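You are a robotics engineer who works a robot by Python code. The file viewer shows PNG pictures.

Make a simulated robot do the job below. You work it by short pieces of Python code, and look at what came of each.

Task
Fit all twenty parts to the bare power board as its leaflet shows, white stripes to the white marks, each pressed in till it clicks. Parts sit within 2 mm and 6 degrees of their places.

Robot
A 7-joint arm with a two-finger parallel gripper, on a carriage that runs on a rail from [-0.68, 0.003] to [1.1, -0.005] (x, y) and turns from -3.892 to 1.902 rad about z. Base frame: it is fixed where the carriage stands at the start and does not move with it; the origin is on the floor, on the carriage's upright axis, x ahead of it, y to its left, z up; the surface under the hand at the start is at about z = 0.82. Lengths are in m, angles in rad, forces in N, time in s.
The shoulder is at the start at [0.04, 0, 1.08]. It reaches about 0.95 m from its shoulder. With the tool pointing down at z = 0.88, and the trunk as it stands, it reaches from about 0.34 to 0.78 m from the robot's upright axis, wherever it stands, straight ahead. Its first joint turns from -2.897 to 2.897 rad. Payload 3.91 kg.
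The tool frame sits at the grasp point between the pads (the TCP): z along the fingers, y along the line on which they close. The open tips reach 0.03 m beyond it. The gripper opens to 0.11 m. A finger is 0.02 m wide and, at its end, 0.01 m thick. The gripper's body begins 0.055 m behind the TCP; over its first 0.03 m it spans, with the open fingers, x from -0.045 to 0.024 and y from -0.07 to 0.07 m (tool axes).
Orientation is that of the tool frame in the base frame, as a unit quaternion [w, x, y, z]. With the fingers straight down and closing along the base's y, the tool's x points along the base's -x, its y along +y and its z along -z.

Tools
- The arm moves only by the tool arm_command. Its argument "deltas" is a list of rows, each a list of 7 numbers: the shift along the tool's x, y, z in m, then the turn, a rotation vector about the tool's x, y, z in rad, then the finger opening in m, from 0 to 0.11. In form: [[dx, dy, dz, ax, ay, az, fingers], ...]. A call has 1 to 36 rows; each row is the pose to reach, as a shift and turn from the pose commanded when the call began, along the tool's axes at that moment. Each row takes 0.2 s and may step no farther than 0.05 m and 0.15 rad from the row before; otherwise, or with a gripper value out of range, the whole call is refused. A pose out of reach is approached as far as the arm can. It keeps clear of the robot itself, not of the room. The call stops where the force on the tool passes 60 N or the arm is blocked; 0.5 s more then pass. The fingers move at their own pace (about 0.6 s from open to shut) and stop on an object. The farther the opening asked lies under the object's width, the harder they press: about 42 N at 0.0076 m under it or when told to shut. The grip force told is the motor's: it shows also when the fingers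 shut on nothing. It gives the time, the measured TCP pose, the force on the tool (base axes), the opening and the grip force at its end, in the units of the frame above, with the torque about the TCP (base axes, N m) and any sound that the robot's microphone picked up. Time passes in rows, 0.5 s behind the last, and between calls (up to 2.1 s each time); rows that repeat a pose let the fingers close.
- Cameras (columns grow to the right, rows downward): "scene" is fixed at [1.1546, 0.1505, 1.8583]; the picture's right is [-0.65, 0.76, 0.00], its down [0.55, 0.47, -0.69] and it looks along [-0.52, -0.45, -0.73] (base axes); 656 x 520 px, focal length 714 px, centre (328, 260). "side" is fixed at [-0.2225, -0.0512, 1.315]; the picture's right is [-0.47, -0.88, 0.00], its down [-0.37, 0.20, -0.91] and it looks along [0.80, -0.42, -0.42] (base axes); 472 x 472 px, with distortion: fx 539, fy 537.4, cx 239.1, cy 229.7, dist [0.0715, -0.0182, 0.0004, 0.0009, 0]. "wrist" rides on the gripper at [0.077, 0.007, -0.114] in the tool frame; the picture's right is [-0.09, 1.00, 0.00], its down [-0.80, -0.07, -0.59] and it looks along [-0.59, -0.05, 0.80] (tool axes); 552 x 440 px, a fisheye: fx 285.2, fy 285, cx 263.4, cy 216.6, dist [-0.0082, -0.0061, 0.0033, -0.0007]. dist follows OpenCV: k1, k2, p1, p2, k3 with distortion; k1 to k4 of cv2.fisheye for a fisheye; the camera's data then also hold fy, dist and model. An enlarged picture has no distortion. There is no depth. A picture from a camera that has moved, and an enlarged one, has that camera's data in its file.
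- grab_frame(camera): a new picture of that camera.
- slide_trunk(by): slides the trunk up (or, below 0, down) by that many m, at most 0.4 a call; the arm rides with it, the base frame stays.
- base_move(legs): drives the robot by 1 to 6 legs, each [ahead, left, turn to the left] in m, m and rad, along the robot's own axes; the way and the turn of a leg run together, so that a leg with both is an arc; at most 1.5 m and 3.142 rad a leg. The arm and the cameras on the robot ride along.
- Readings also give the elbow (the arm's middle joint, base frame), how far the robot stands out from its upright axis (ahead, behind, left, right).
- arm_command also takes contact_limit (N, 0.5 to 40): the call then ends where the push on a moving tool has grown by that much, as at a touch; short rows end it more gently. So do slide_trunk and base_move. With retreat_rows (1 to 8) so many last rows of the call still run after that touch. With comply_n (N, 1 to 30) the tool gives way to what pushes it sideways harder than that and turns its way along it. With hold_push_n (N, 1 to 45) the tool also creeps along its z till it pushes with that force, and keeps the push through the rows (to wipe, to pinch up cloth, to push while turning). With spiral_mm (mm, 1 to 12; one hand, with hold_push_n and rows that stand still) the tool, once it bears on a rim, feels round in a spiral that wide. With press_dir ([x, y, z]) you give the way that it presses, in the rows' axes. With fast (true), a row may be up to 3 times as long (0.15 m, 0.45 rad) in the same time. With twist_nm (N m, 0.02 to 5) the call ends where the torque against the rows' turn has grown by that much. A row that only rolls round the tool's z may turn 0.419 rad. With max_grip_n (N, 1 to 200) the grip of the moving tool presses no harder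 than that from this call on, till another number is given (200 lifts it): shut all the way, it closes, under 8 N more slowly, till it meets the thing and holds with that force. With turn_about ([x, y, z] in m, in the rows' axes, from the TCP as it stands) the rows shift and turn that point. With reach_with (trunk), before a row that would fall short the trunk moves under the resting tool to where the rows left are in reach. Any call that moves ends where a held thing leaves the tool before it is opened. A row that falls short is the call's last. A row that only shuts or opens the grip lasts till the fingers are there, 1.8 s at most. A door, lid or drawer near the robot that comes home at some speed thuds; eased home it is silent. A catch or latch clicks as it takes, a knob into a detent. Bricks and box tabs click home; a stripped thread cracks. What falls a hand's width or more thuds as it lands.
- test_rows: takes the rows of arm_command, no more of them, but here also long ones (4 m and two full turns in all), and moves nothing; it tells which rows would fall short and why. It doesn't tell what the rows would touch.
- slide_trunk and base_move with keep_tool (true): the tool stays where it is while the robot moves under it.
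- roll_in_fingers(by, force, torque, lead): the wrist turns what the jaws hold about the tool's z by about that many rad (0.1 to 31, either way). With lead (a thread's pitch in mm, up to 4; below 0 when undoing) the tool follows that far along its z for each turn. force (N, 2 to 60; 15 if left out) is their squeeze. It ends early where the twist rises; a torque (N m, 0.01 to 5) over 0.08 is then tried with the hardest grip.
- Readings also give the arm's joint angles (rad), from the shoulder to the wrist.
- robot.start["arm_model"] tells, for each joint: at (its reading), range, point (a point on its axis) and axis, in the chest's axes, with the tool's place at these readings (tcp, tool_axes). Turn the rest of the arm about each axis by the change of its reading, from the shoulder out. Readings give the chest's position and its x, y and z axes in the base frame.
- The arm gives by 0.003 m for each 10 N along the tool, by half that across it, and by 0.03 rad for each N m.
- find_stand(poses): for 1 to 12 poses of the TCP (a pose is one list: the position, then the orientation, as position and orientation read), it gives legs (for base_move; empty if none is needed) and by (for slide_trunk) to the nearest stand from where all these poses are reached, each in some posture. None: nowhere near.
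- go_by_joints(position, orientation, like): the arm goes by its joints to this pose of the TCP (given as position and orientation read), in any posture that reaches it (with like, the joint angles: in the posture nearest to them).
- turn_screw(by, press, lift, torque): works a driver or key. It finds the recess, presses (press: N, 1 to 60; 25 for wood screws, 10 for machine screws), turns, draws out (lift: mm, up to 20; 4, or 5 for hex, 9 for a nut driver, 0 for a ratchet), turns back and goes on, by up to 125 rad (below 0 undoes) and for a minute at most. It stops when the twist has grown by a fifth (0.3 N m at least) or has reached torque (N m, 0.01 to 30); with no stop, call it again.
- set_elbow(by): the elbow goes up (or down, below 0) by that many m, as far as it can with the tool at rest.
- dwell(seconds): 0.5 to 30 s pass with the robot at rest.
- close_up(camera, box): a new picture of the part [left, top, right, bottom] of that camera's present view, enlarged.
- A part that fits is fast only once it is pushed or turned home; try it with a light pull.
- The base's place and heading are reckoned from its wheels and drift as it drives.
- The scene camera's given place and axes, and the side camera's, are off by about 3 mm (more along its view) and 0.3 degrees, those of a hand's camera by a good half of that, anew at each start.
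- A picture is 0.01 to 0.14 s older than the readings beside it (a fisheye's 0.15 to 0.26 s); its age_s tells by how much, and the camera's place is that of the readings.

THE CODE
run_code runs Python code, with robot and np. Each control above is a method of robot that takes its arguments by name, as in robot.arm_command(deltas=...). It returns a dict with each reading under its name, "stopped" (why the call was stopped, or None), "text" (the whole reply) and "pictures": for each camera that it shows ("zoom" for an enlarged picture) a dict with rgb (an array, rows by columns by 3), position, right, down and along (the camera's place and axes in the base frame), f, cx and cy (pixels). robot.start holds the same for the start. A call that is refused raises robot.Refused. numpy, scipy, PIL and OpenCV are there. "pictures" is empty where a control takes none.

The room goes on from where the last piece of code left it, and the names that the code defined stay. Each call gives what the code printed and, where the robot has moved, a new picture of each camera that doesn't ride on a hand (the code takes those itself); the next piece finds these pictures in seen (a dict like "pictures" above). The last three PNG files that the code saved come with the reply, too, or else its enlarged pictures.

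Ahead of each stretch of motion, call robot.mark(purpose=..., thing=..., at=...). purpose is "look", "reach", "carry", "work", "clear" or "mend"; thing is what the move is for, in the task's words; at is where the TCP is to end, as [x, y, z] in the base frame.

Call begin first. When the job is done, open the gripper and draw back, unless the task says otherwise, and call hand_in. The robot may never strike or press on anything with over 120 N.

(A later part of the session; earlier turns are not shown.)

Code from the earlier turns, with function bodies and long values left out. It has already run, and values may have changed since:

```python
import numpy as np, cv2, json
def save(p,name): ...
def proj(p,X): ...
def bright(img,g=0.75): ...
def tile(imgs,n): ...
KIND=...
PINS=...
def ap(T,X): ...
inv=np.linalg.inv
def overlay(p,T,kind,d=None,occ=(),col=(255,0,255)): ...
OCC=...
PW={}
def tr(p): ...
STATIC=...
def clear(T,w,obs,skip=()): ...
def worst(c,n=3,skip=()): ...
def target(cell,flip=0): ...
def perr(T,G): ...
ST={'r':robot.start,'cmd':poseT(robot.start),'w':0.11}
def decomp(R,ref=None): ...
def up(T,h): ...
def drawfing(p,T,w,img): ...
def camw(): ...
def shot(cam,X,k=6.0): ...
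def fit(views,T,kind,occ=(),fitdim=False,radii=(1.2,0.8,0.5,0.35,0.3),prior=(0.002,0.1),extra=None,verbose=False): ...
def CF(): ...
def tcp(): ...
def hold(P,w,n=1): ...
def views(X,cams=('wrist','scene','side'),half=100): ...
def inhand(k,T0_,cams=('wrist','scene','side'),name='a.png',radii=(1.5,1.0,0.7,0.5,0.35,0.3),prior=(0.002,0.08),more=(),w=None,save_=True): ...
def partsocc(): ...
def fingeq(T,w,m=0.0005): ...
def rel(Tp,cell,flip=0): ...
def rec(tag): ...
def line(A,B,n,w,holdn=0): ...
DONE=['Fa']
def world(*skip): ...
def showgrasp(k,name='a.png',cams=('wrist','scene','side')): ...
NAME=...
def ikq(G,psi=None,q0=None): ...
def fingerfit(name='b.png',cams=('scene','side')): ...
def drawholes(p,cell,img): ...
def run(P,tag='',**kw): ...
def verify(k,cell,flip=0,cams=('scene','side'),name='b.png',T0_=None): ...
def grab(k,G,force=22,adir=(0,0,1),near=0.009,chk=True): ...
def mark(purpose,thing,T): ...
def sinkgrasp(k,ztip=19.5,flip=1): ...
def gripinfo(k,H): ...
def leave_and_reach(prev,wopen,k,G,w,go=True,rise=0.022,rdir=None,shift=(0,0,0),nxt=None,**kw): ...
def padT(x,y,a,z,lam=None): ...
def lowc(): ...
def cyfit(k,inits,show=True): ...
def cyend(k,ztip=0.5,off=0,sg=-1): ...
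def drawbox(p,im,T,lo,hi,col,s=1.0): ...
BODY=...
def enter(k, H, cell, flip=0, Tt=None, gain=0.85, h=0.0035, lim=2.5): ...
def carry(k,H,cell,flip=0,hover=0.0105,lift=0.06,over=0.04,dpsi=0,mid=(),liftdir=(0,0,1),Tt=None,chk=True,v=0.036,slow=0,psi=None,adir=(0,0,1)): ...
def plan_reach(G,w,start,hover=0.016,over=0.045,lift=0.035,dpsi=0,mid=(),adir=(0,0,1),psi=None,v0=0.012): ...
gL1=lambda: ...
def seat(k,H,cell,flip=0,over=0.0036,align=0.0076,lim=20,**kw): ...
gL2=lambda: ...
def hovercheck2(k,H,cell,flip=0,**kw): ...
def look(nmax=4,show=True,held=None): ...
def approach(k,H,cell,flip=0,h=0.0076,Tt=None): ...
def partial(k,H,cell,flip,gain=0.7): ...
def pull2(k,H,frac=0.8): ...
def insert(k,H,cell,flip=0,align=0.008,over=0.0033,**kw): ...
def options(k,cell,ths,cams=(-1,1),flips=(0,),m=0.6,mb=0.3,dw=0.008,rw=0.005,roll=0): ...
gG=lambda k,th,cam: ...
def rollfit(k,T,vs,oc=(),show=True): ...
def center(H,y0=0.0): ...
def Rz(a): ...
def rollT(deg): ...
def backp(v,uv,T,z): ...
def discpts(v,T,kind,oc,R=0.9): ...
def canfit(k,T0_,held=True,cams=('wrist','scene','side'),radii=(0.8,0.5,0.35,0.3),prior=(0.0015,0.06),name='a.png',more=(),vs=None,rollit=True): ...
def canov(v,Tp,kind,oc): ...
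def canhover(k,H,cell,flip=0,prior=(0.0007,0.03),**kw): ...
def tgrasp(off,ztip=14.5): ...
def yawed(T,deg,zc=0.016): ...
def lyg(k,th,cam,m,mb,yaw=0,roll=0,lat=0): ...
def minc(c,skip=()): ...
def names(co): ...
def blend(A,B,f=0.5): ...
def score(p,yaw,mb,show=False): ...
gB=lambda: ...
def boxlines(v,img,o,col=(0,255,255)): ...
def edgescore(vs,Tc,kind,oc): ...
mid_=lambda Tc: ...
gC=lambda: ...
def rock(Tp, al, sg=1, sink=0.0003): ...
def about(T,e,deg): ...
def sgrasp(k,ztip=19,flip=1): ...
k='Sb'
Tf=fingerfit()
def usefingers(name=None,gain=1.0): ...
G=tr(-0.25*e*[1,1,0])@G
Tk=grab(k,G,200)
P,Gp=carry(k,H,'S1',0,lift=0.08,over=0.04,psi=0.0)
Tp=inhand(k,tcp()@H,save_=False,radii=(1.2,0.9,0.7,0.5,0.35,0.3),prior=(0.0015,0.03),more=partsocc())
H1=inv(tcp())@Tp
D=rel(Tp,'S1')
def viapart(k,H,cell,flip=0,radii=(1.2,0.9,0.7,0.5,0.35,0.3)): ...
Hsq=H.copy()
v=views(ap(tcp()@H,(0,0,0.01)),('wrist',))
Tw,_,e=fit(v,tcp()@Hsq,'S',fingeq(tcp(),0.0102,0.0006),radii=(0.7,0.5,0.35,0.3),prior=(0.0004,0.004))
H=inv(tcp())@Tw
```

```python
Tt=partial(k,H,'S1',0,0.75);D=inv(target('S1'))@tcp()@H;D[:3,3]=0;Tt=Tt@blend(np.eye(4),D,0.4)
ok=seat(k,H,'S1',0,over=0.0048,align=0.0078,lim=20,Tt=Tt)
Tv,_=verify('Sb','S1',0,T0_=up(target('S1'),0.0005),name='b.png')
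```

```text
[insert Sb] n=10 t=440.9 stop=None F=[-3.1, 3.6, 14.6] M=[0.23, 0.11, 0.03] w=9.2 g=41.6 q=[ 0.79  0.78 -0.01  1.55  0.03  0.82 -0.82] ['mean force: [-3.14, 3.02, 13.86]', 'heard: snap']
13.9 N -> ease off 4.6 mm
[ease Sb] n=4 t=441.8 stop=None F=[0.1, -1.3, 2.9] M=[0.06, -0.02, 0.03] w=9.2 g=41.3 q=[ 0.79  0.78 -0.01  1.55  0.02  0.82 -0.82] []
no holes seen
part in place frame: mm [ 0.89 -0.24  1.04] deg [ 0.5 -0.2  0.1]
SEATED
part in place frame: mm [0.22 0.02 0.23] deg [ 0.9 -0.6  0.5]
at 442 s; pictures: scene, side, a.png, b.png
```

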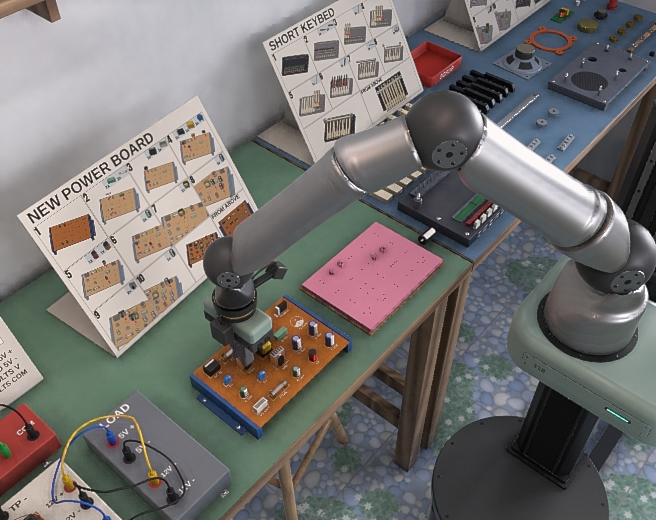

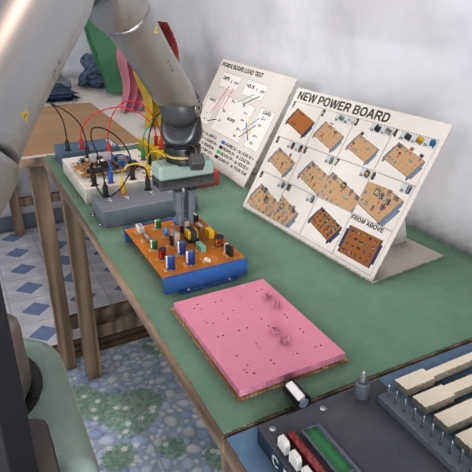

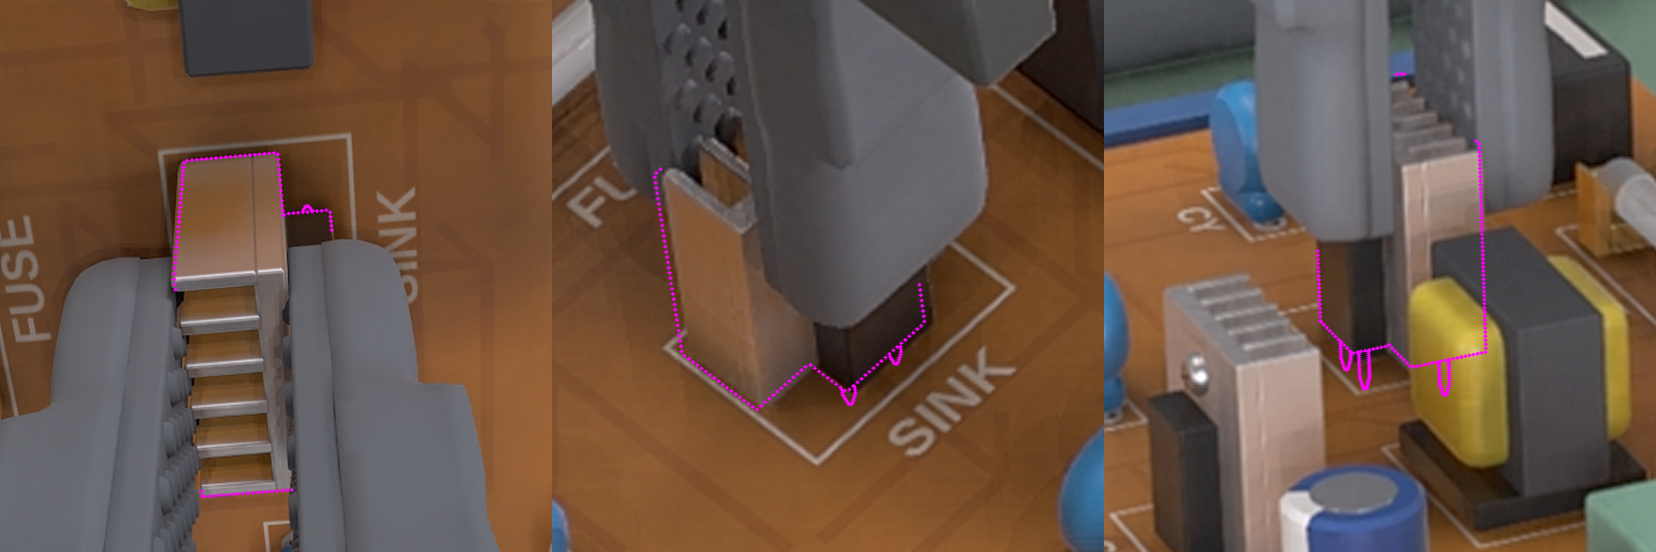

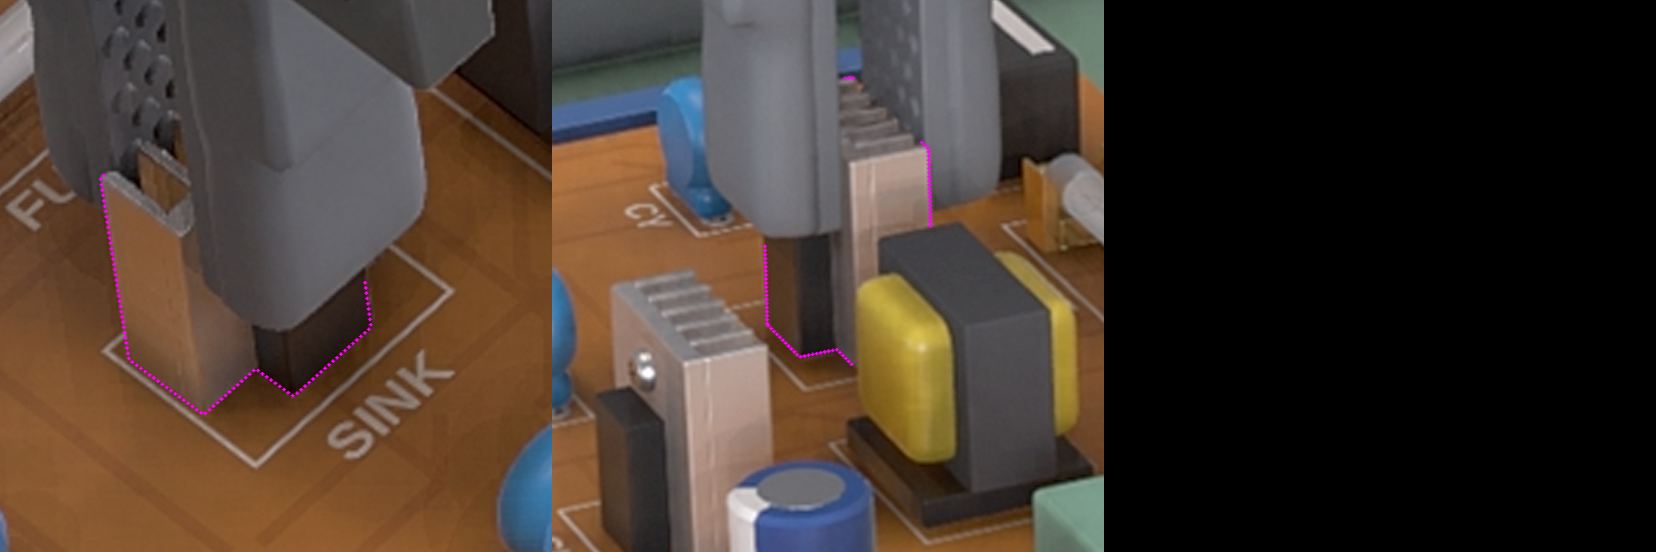

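```python
k='K';Tp=canfit(k,PW[k],held=False,cams=('scene','side'),radii=(1,0.6,0.4,0.3),prior=(0.002,0.1),more=OCC);PW[k]=Tp;print(Tp.round(4))
for th in(32,36,40,44):
  for m in(10,15,19):
    for cam in(-1,1):
        G,Hh=lyg(k,th,cam,m,2.0);Gp=target('C400')@inv(Hh)
        print(th,m,cam,'pick',worst(clear(G,0.032,world(k)),2,skip=('table',)),'psi %.2f'%decomp(G[:3,:3])[2],ikq(G)[0][:13],'| place',worst(clear(Gp,0.027,world(k)),3,skip=('board','under')),'psi %.2f'%decomp(Gp[:3,:3])[2],ikq(Gp)[0])
```

```text
stripe edges ('side', 'top', [(-1, -30.5, 0.18), (1, 29.8, 0.19)]) -> roll -0.3
canfit K shift [-0.01  0.01 -0.02] rot(part axes) [ 0.1  0.  -0.1] res 0.062 disc [('side', 34, np.float64(0.612))]
[[-0.0303  0.0379 -0.9988  0.2356]
 [-0.9267  0.3733  0.0423 -0.3694]
 [ 0.3745  0.9269  0.0238  0.8317]
 [ 0.      0.      0.      1.    ]]
32 10 -1 pick ['keybed:8.4', 'keypost*:14.2'] psi 3.10 e339.9 m0.00  | place ['Ba:1.6', 'R:4.8', 'rail:8.6'] psi -1.96 e0.0 m0.44 j4 [-0.24  1.15 -1.02  2.13 -0.5   0.21  2.09]
32 10 1 pick ['keybed:8.4', 'keypost*:14.2'] psi -0.04 e0.0 m0.42 j4 | place ['Ba:1.6', 'R:4.8', 'L2*:8.5'] psi 1.18 e0.0 m0.44 j4 [ 0.06  0.87 -0.61  2.13 -1.34  0.54 -0.39]
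32 15 -1 pick ['keybed:4.2', 'keytop*:16.6'] psi 3.10 e344.2 m0.00  | place ['Ba:5.7', 'R:7.5', 'rail:13.3'] psi -1.96 e0.0 m0.44 j4 [-0.24  1.13 -1.02  2.13 -0.52  0.22  2.1 ]
32 15 1 pick ['keybed:4.2', 'keypost*:16.8'] psi -0.04 e0.0 m0.43 j4 | place ['Ba:5.7', 'R:7.5', 'rail:13.3'] psi 1.18 e0.0 m0.44 j4 [ 0.09  0.84 -0.59  2.13 -1.35  0.57 -0.39]
32 19 -1 pick ['keybed:1.3', 'keytop*:16.6'] psi 3.10 e347.7 m0.00  | place ['Ba:9.2', 'R:10.2', 'rail:17.2'] psi -1.96 e0.0 m0.43 j4 [-0.24  1.12 -1.02  2.13 -0.54  0.22  2.11]
32 19 1 pick ['keybed:1.3', 'keytop:17.5'] psi -0.04 e0.0 m0.44 j4 | place ['Ba:9.2', 'R:10.2', 'rail:17.2'] psi 1.18 e0.0 m0.43 j4 [ 0.1   0.82 -0.57  2.13 -1.36  0.59 -0.4 ]
36 10 -1 pick ['keybed:6.9', 'keytop*:11.0'] psi 3.10 e354.5 m0.00  | place ['Ba:2.6', 'R:4.7', 'rail:8.9'] psi -1.96 e0.0 m0.44 j4 [-0.19  1.06 -0.97  2.13 -0.56  0.21  2.08]
36 10 1 pick ['keybed:6.9', 'keypost*:13.9'] psi -0.04 e0.0 m0.43 j7 | place ['Ba:2.6', 'R:4.7', 'rail:8.9'] psi 1.18 e0.0 m0.44 j4 [ 0.1   0.83 -0.6   2.13 -1.3   0.5  -0.47]
36 15 -1 pick ['keybed:2.8', 'keytop*:11.0'] psi 3.10 e357.8 m0.00  | place ['Ba:7.0', 'R:7.1', 'rail:13.5'] psi -1.96 e0.0 m0.44 j4 [-0.18  1.04 -0.97  2.13 -0.59  0.22  2.09]
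36 15 1 pick ['keybed:2.8', 'keypost*:16.6'] psi -0.04 e0.0 m0.43 j7 | place ['Ba:7.0', 'R:7.1', 'rail:13.5'] psi 1.18 e0.0 m0.44 j4 [ 0.12  0.8  -0.57  2.13 -1.31  0.53 -0.47]
36 19 -1 pick ['keybed:0.6', 'keytop*:11.0'] psi 3.10 e360.5 m0.00  | place ['R:9.7', 'Ba:10.2', 'rail:17.3'] psi -1.96 e0.0 m0.43 j4 [-0.18  1.03 -0.97  2.13 -0.61  0.23  2.1 ]
36 19 1 pick ['keybed:0.6', 'keytop:14.2'] psi -0.04 e0.0 m0.43 j7 | place ['R:9.7', 'Ba:10.2', 'rail:17.3'] psi 1.18 e0.0 m0.43 j4 [ 0.14  0.78 -0.55  2.13 -1.32  0.55 -0.48]
40 10 -1 pick ['keytop*:5.3', 'keybed:5.4'] psi 3.10 e356.6 m0.00  | place ['Ba:4.0', 'R:4.5', 'rail:9.1'] psi -1.96 e0.0 m0.44 j4 [-0.12  0.97 -0.91  2.13 -0.62  0.23  2.08]
40 10 1 pick ['keybed:5.4', 'keytop*:7.1'] psi -0.04 e0.0 m0.39 j7 | place ['Ba:4.0', 'R:4.5', 'rail:9.1'] psi 1.18 e0.0 m0.44 j4 [ 0.13  0.79 -0.59  2.13 -1.24  0.45 -0.56]
40 15 -1 pick ['keybed:1.6', 'keytop*:5.3'] psi 3.10 e360.1 m0.00  | place ['R:6.6', 'Ba:8.1', 'rail:13.6'] psi -1.96 e0.0 m0.44 j4 [-0.11  0.95 -0.91  2.13 -0.65  0.24  2.09]
40 15 1 pick ['keybed:1.6', 'keytop*:7.1'] psi -0.04 e0.0 m0.39 j7 | place ['R:6.6', 'Ba:8.1', 'rail:13.6'] psi 1.18 e0.0 m0.44 j4 [ 0.16  0.77 -0.56  2.13 -1.25  0.48 -0.57]
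40 19 -1 pick ['keybed:-0.6', 'keytop*:5.3'] psi 3.10 e362.9 m0.00  | place ['R:9.3', 'Ba:11.1', 'rail:17.5'] psi -1.96 e0.0 m0.44 j4 [-0.11  0.94 -0.91  2.13 -0.67  0.25  2.1 ]
40 19 1 pick ['keybed:-0.6', 'keytop*:7.1'] psi -0.04 e0.0 m0.39 j7 | place ['R:9.3', 'Ba:11.1', 'rail:17.5'] psi 1.18 e0.0 m0.44 j4 [ 0.18  0.75 -0.54  2.13 -1.26  0.5  -0.57]
44 10 -1 pick ['keytop*:-0.7', 'keybed:3.9'] psi 3.10 e364.1 m0.00  | place ['R:4.4', 'Ba:5.4', 'rail:9.3'] psi -1.96 e0.0 m0.44 j4 [-0.03  0.89 -0.84  2.12 -0.68  0.25  2.07]
44 10 1 pick ['keytop*:-4.4', 'keybed:3.9'] psi -0.04 e0.0 m0.36 j7 | place ['R:4.4', 'Ba:5.4', 'rail:9.3'] psi 1.18 e0.0 m0.44 j4 [ 0.18  0.75 -0.56  2.12 -1.17  0.42 -0.67]
44 15 -1 pick ['keytop*:-0.7', 'keybed:0.6'] psi 3.10 e367.7 m0.00  | place ['R:6.3', 'Ba:9.0', 'rail:13.8'] psi -1.96 e0.0 m0.44 j4 [-0.03  0.87 -0.83  2.12 -0.71  0.26  2.08]
44 15 1 pick ['keytop*:-4.4', 'keybed:0.6'] psi -0.04 e0.0 m0.36 j7 | place ['R:6.3', 'Ba:9.0', 'rail:13.8'] psi 1.18 e0.0 m0.44 j4 [ 0.21  0.73 -0.53  2.12 -1.18  0.45 -0.67]
44 19 -1 pick ['keybed:-1.4', 'keytop*:-0.7'] psi 3.10 e370.6 m0.00  | place ['R:9.1', 'Ba:11.9', 'rail:17.6'] psi -1.96 e0.0 m0.44 j4 [-0.02  0.85 -0.83  2.12 -0.73  0.27  2.1 ]
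44 19 1 pick ['keytop*:-4.4', 'keybed:-1.4'] psi -0.04 e0.0 m0.35 j7 | place ['R:9.1', 'Ba:11.9', 'rail:17.6'] psi 1.18 e0.0 m0.44 j4 [ 0.23  0.71 -0.51  2.12 -1.19  0.47 -0.68]
at 442 s; pictures: a.png
```

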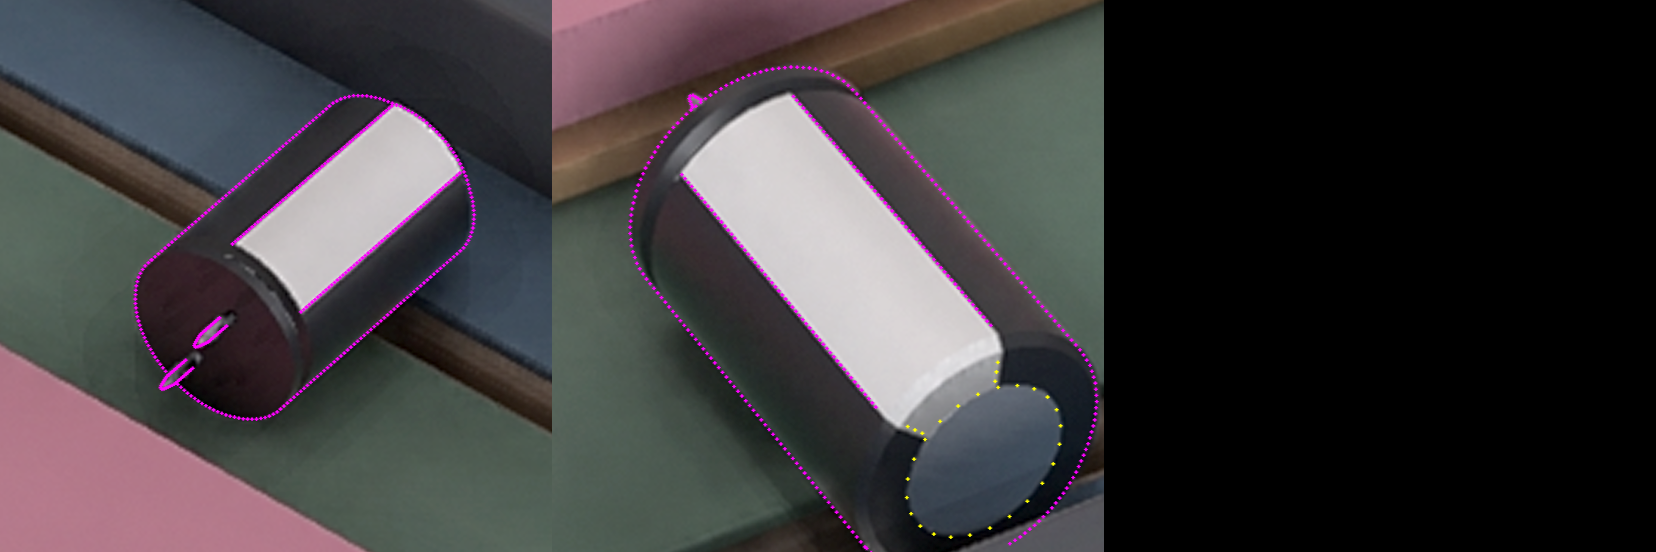

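```python
G,Hh=lyg(k,35,1,13,2.0);print(worst(clear(G,0.032,world(k)),8));X=ap(G,BODY);lo=X[X[:,2]<0.885];print(lo.min(0),lo.max(0))
ims=[]
for c,kk in(('scene',3.5),('side',2.2)):
    v=shot(c,(0.10,-0.37,0.85),kk);im=bright(v['rgb']).copy()
    for o in STATIC:
        if o[0] in('keybed','keytop','keypins'): boxlines(v,im,o)
    for u in proj(v,lo): 
        if abs(u).max()<2000: cv2.circle(im,(int(u[0]),int(u[1])),1,(255,0,255),-1)
    ims.append(cv2.resize(im,None,fx=1.5,fy=1.5,interpolation=cv2.INTER_CUBIC))
save(tile(ims,2),'a.png')
```

```text
['table:2.0', 'keybed:4.8', 'keypost*:15.5', 'keytop:19.9', 'keypost:22.4', 'keypins*:27.5', 'foambase:28.8', 'foam:31.1']
[ 0.0454 -0.4226  0.8825] [ 0.1485 -0.3087  0.8849]
at 442 s; pictures: a.png
```

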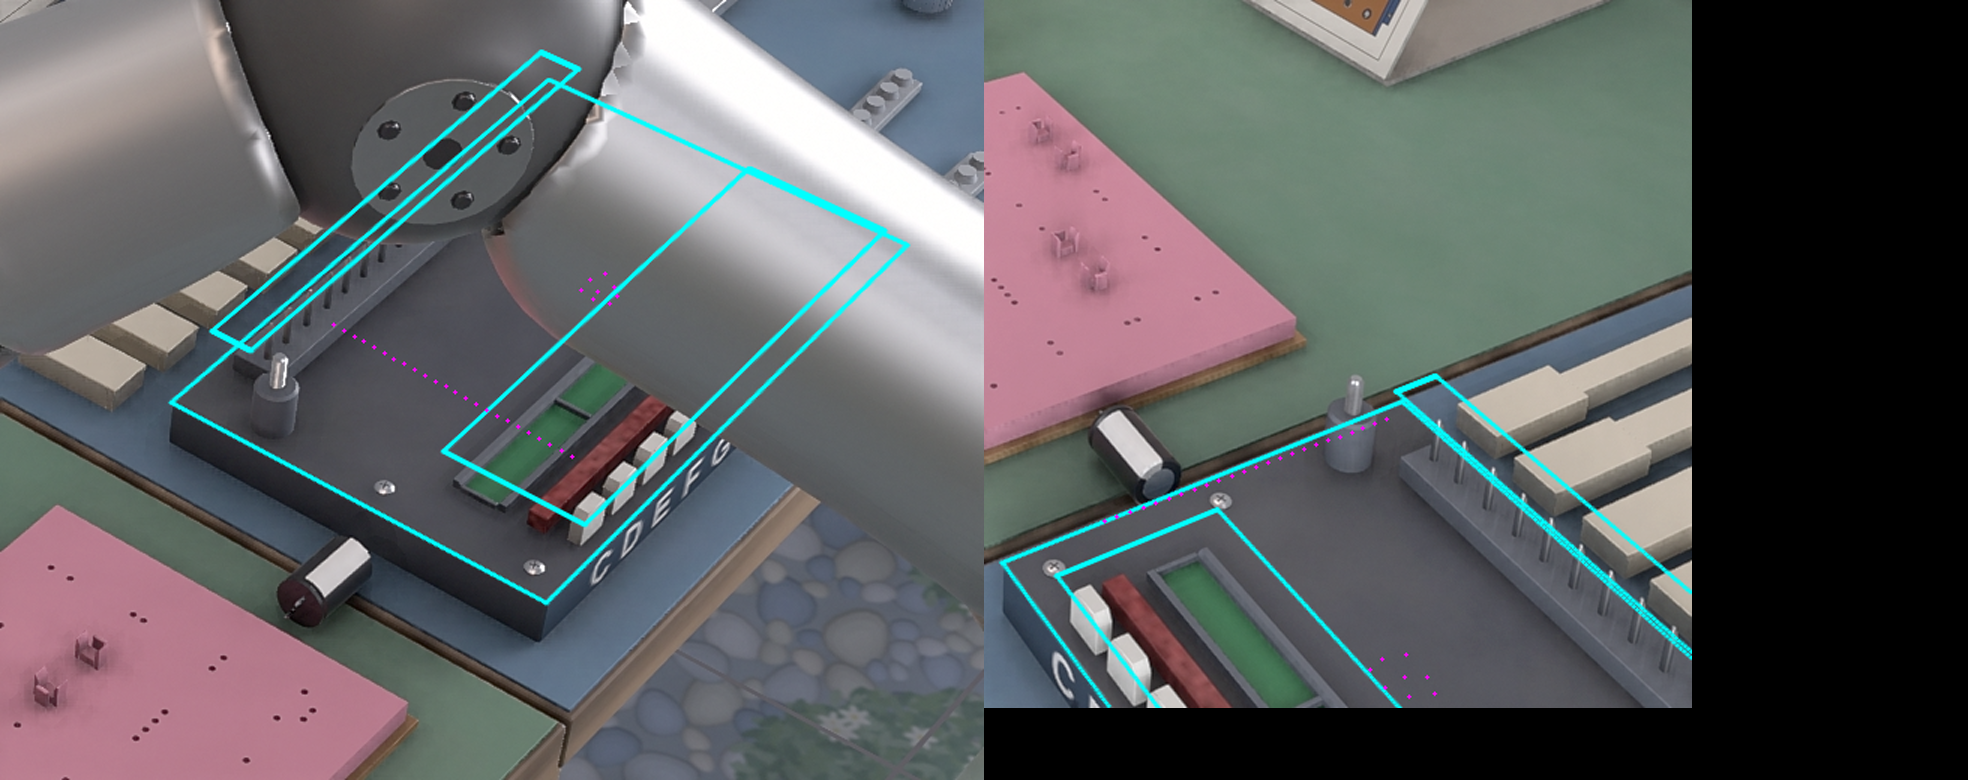

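```python
P1,P2=leave_and_reach('Sb',0.017,k,G,0.034,go=False,rise=0.016,hover=0.014,lift=0.025,over=0.05,psi=-0.04,adir=(0.1,0,1));print(P2[:,:7].round(3)[::2])
```

```text
28 rows; K:6.6@24 clip:11.7@0 keybed:14.4@24 Fa:14.8@0 table:16.0@24 under:17.5@0 board:17.5@0
  ik err 0.0 margin 0.30 joint/row (np.int64(4), 15) [ 2.29  0.67  0.22  2.13  0.6   0.76 -2.58]
  test: every row is in reach
23 rows; K:6.6@19 keybed:14.4@19 table:16.0@19 Sb:23.0@0 keypost:23.6@19 keypost*:25.8@19 keytop:29.1@19
[[ 0.696 -0.416  0.906  0.007 -0.006 -0.01   0.017]
 [ 0.635 -0.41   0.912  0.003 -0.082 -0.014  0.034]
 [ 0.565 -0.403  0.91  -0.002 -0.17  -0.019  0.034]
 [ 0.495 -0.396  0.907 -0.007 -0.257 -0.024  0.034]
 [ 0.426 -0.389  0.905 -0.011 -0.344 -0.028  0.034]
 [ 0.356 -0.383  0.902 -0.016 -0.432 -0.033  0.034]
 [ 0.286 -0.376  0.899 -0.021 -0.519 -0.037  0.034]
 [ 0.224 -0.369  0.893 -0.025 -0.597 -0.042  0.034]
 [ 0.213 -0.368  0.861 -0.026 -0.61  -0.042  0.034]
 [ 0.213 -0.368  0.849 -0.026 -0.61  -0.042  0.034]
 [ 0.213 -0.368  0.847 -0.026 -0.61  -0.042  0.034]
 [ 0.213 -0.368  0.847 -0.026 -0.61  -0.042  0.034]]
at 442 s; pictures: scene, side
```

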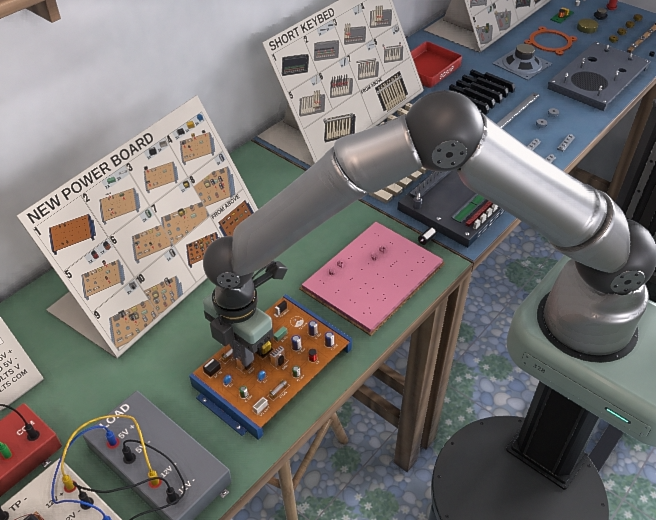

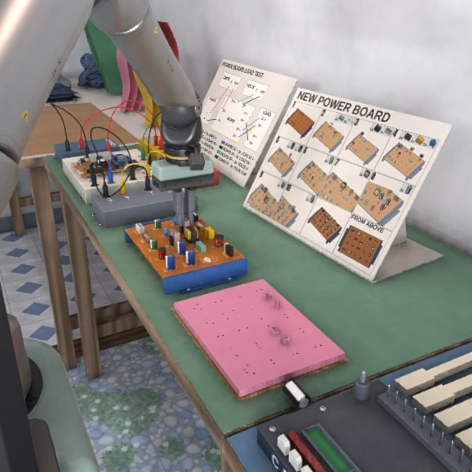

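```python
leave_and_reach('Sb',0.017,k,G,0.034,go=True,rise=0.016,hover=0.014,lift=0.025,over=0.05,psi=-0.04,adir=(0.1,0,1))
Tv,_=verify('Sb','S1',0)
Tp=canfit(k,PW[k],held=False,radii=(1,0.6,0.4,0.3),prior=(0.002,0.1),more=OCC,name=None);print(Tp.round(4))
save(tile([drawfing(v,tcp(),ST['r']['gripper_width'],canov(v,Tp,'K',ST['oc'])) for v in ST['vs']],3),'a.png')
```

```text
28 rows; K:6.6@24 clip:11.7@0 keybed:14.4@24 Fa:14.8@0 table:16.0@24 under:17.5@0 board:17.5@0
  ik err 0.0 margin 0.30 joint/row (np.int64(4), 15) [ 2.29  0.67  0.22  2.13  0.6   0.76 -2.58]
  test: every row is in reach
23 rows; K:6.6@19 keybed:14.4@19 table:16.0@19 Sb:23.0@0 keypost:23.6@19 keypost*:25.8@19 keytop:29.1@19
[release] n=5 t=443.5 stop=None F=[0.5, 0.6, -0.3] M=[-0.02, 0.02, -0.01] w=17.1 g=0.0 q=[ 0.78  0.75 -0.02  1.56  0.02  0.83 -0.81] ['heard: pop']
part in place frame: mm [0.03 0.34 0.62] deg [0.9 0.2 1.5]
  stripe edges ('side', 'top', [(-1, -30.2, 0.21), (1, 30.1, 0.17)]) -> roll -0.0
canfit K shift [-0.01 -0.   -0.01] rot(part axes) [-0.1 -0.   0.3] res 0.063 disc [('side', 34, np.float64(0.612))]
[[-0.0302  0.0392 -0.9988  0.2356]
 [-0.9249  0.3778  0.0428 -0.3694]
 [ 0.379   0.9251  0.0249  0.8317]
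 [ 0.      0.      0.      1.    ]]
at 443 s; pictures: scene, side, b.png, a.png
```

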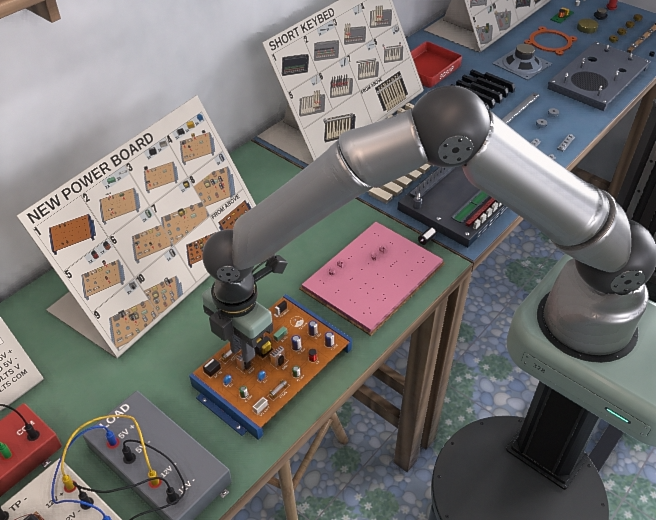

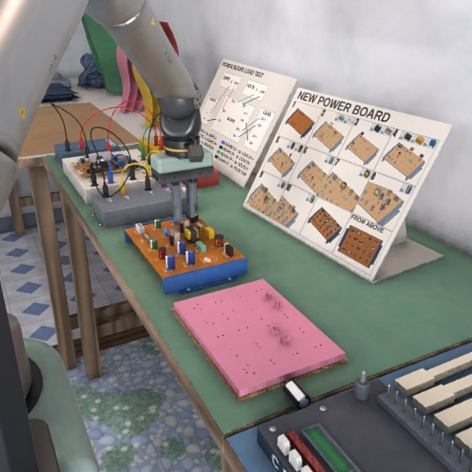

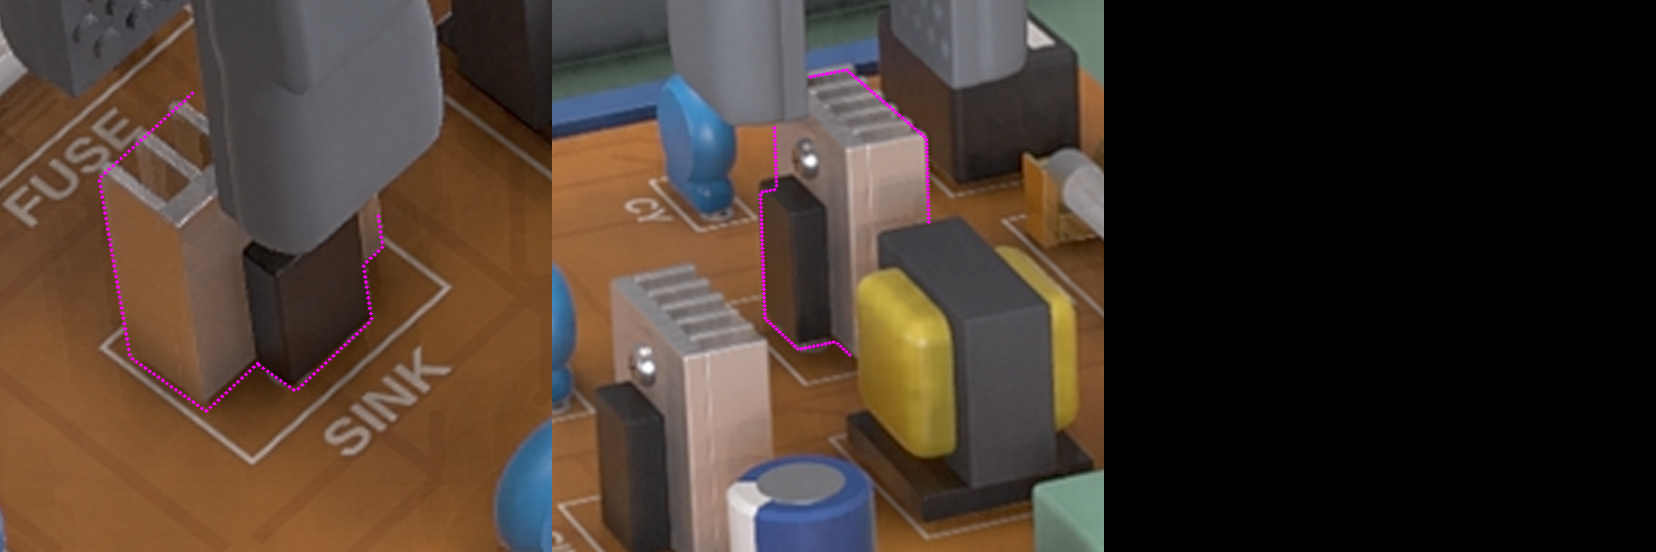

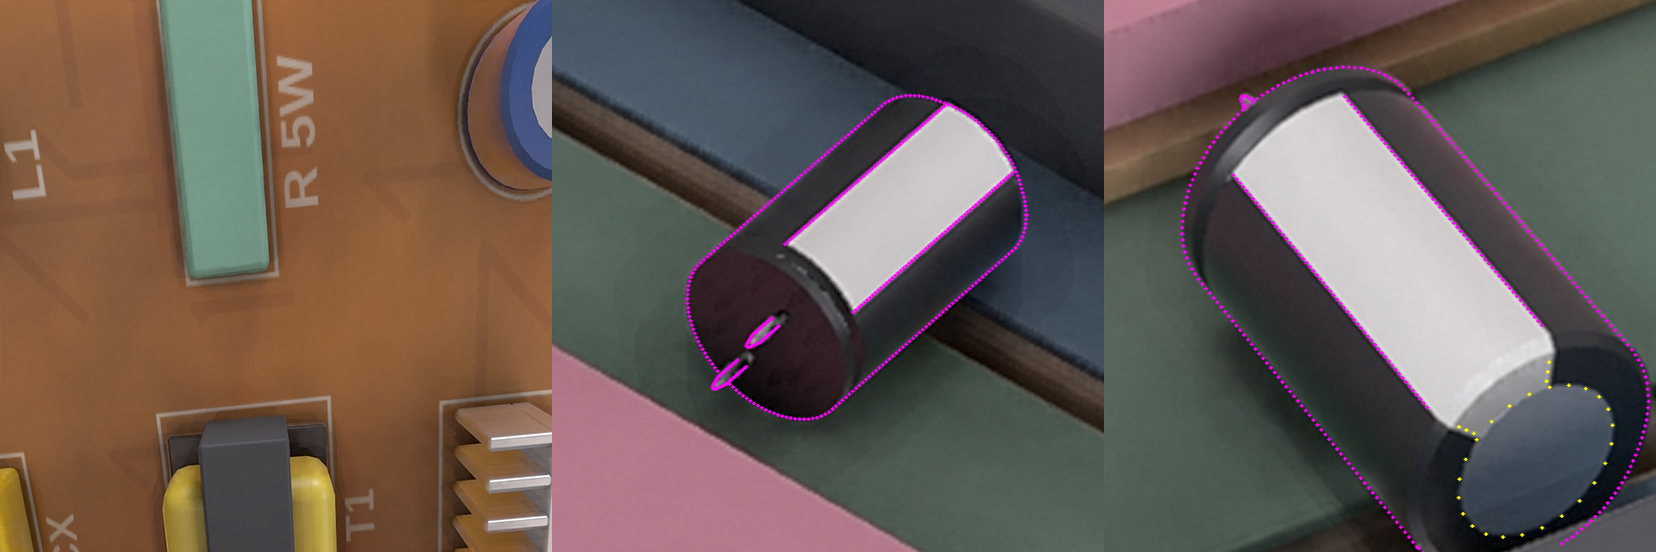

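```python
k='Sb';DONE.remove(k);ST['purpose']='mend'
Tv,_=verify('Sb','S1',0,T0_=up(target('S1'),0.001),name='b.png');PW[k]=Tv
look();usefingers();G=sinkgrasp(k,18.6,1);G[:2,3]=ap(PW[k],(0,-0.0035,0.023))[:2];print((G-tcp())[:3,3]*1000,np.degrees(perr(tcp(),G)[3:]));showgrasp(k)
```

```text
part in place frame: mm [0.22 0.42 1.44] deg [ 1.  -0.5  0.4]
no holes seen
fingers: tool [ 0.23 -0.3   0.61] world [-0.23 -0.3  -0.62] 0.053
[  0.1946   0.3842 -12.8177] [-0.064   0.1606  0.4216]
at 443 s; pictures: b.png, c.png, a.png
```

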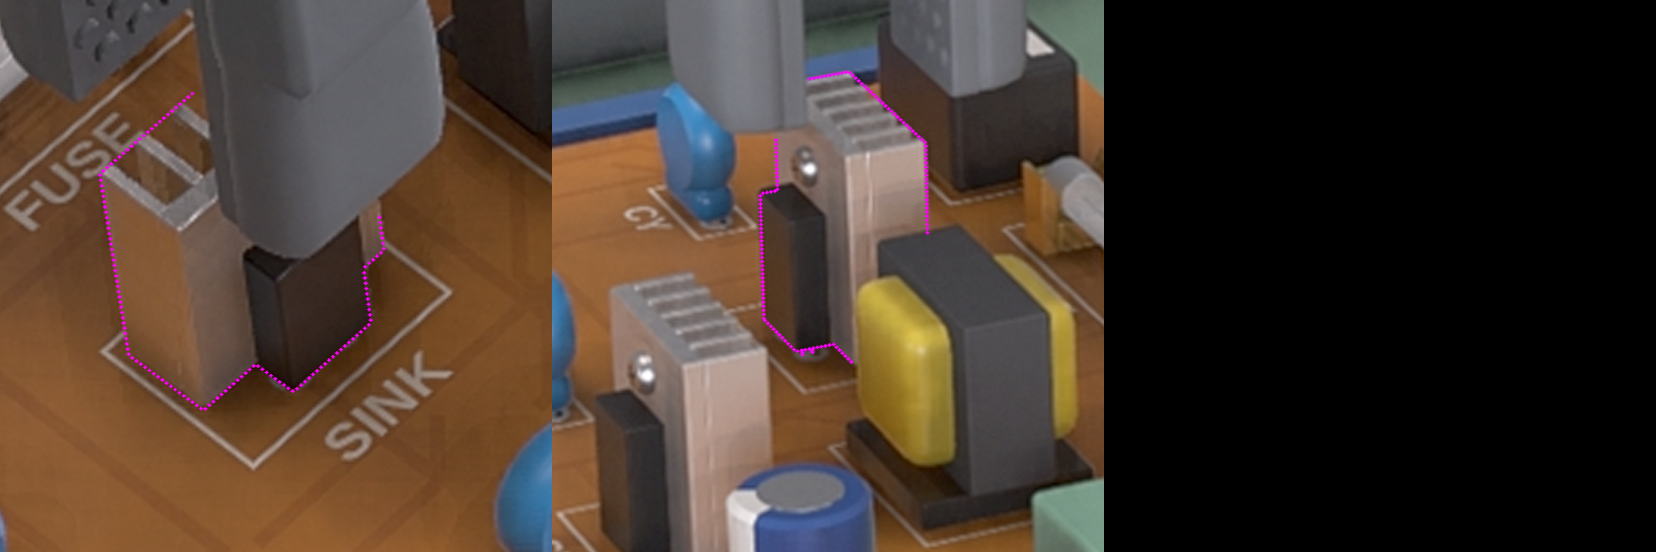

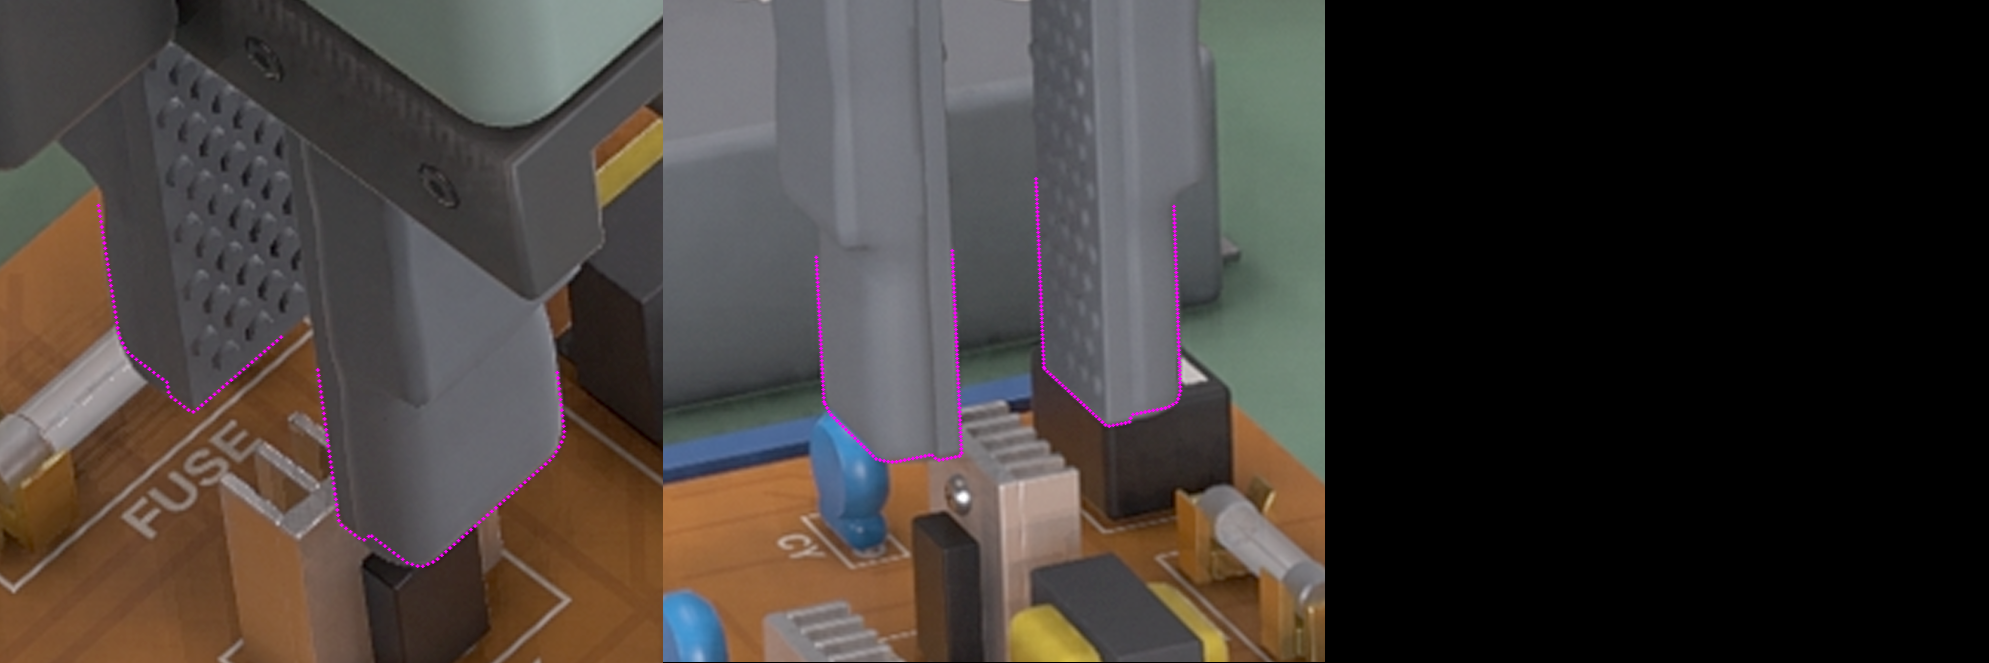

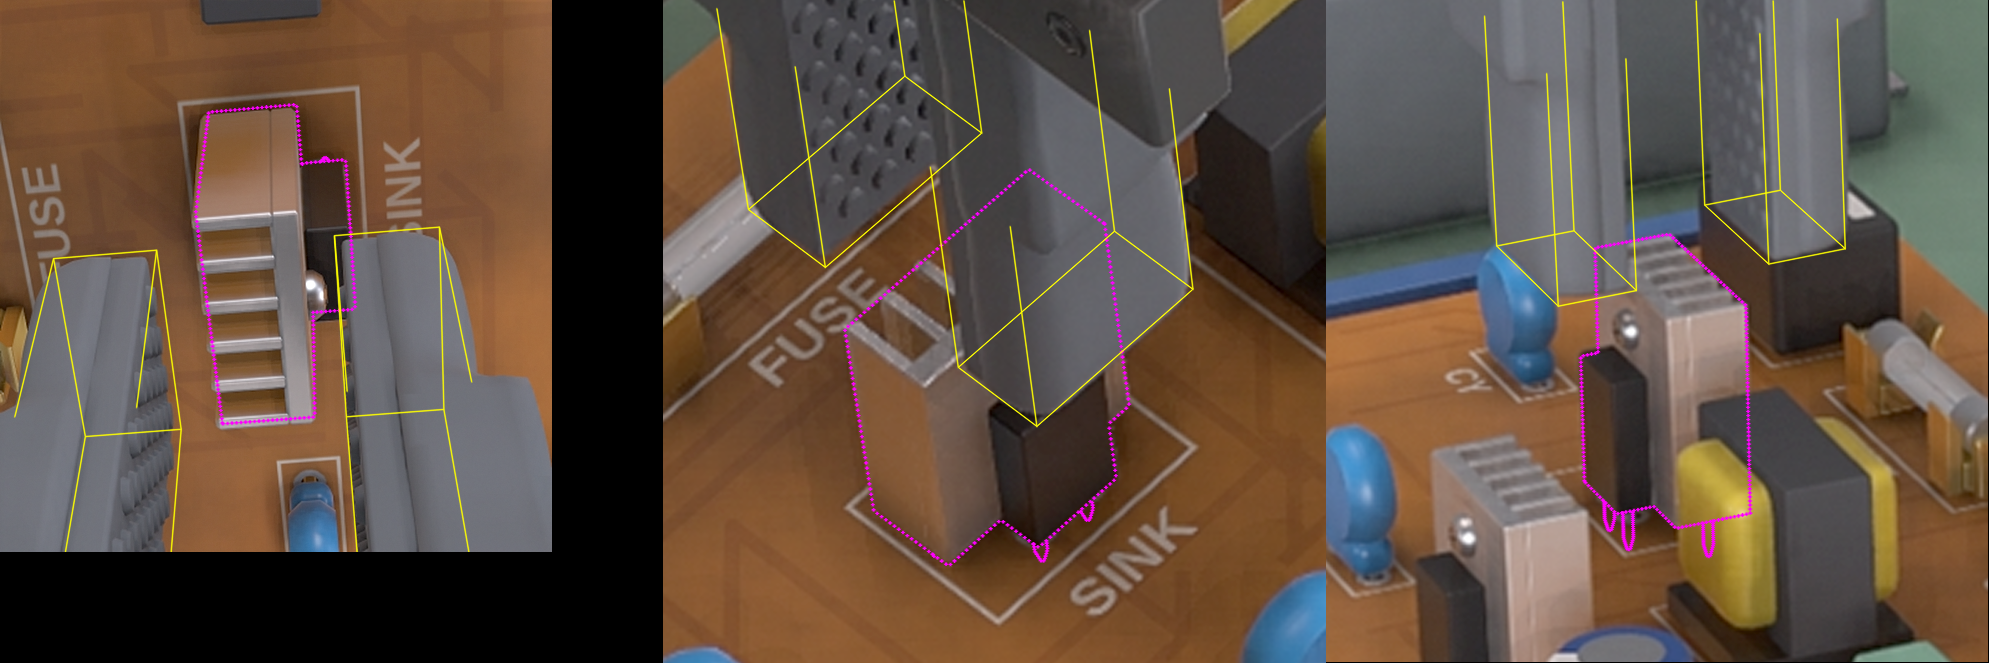

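```python
G=tr(-0.3*(G-tcp())[:3,3]*[1,1,0])@G;Tk=grab(k,G,200)
v=views(ap(Tk,(0,0,0.01)),('wrist',));usefingers();Hsq=inv(tcp())@Tk;Hsq[:3,:3]=np.diag([-1,1,-1.]);Hsq[1,3]=0.0034
v=views(ap(Tk,(0,0,0.01)),('wrist',));Tw,_,e=fit(v,tcp()@Hsq,'S',fingeq(tcp(),0.0102,0.0006),radii=(0.9,0.7,0.5,0.35,0.3),prior=(0.0006,0.004));H=inv(tcp())@Tw;print(H.round(4),e)
cmd=ST['goal'];mark('mend',NAME['S'],up(cmd,0.0075));r=run(hold(line(cmd,up(cmd,0.0078),3,0.0),0.0,3),'lift Sb',base=cmd)
look(held=(k,H));viapart(k,H,'S1')
```

```text
4 rows; clip:13.1@2 Fa:16.2@2 T1:18.9@1 CYa:19.2@2 under:20.0@2 board:20.0@2 AC:21.9@2
[grip Sb] n=5 t=444.8 stop=None F=[-0.6, 0.1, 0.1] M=[-0.02, 0.02, -0.05] w=8.9 g=42.4 q=[ 0.79  0.77 -0.01  1.56  0.02  0.81 -0.82] ['mean force: [0.11, 0.01, -0.16]']
no holes seen
fingers: tool [ 0.71 -0.65  3.03] world [-0.7  -0.65 -3.03] 0.064
[[-1.      0.004   0.0004 -0.0011]
 [ 0.004   1.     -0.      0.0033]
 [-0.0004 -0.     -1.      0.0486]
 [ 0.      0.      0.      1.    ]] 0.0334914446507951
[lift Sb] n=6 t=446.1 stop=None F=[-0.3, -0.4, 0.2] M=[0.02, -0.04, 0.0] w=8.9 g=41.8 q=[ 0.79  0.76 -0.01  1.56  0.02  0.82 -0.82] ['mean force: [0.15, 0.07, -0.11]']
no holes seen
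fit Sb shift [ 0.69  0.29 -1.38] rot(part axes, deg) [-0.2  0.1  0.1] res 0.039
part in place frame: mm [ 0.2  -0.21 10.04] deg [ 0.  -0.1  0.8]
pin tips off holes [array([ 0.27, -0.09,  4.06]), array([ 0.27, -0.33,  4.03]), array([ 0.16, -0.17,  4.05]), array([ 0.16, -0.25,  4.04])]
at 446 s; pictures: scene, side, c.png, a.png
```

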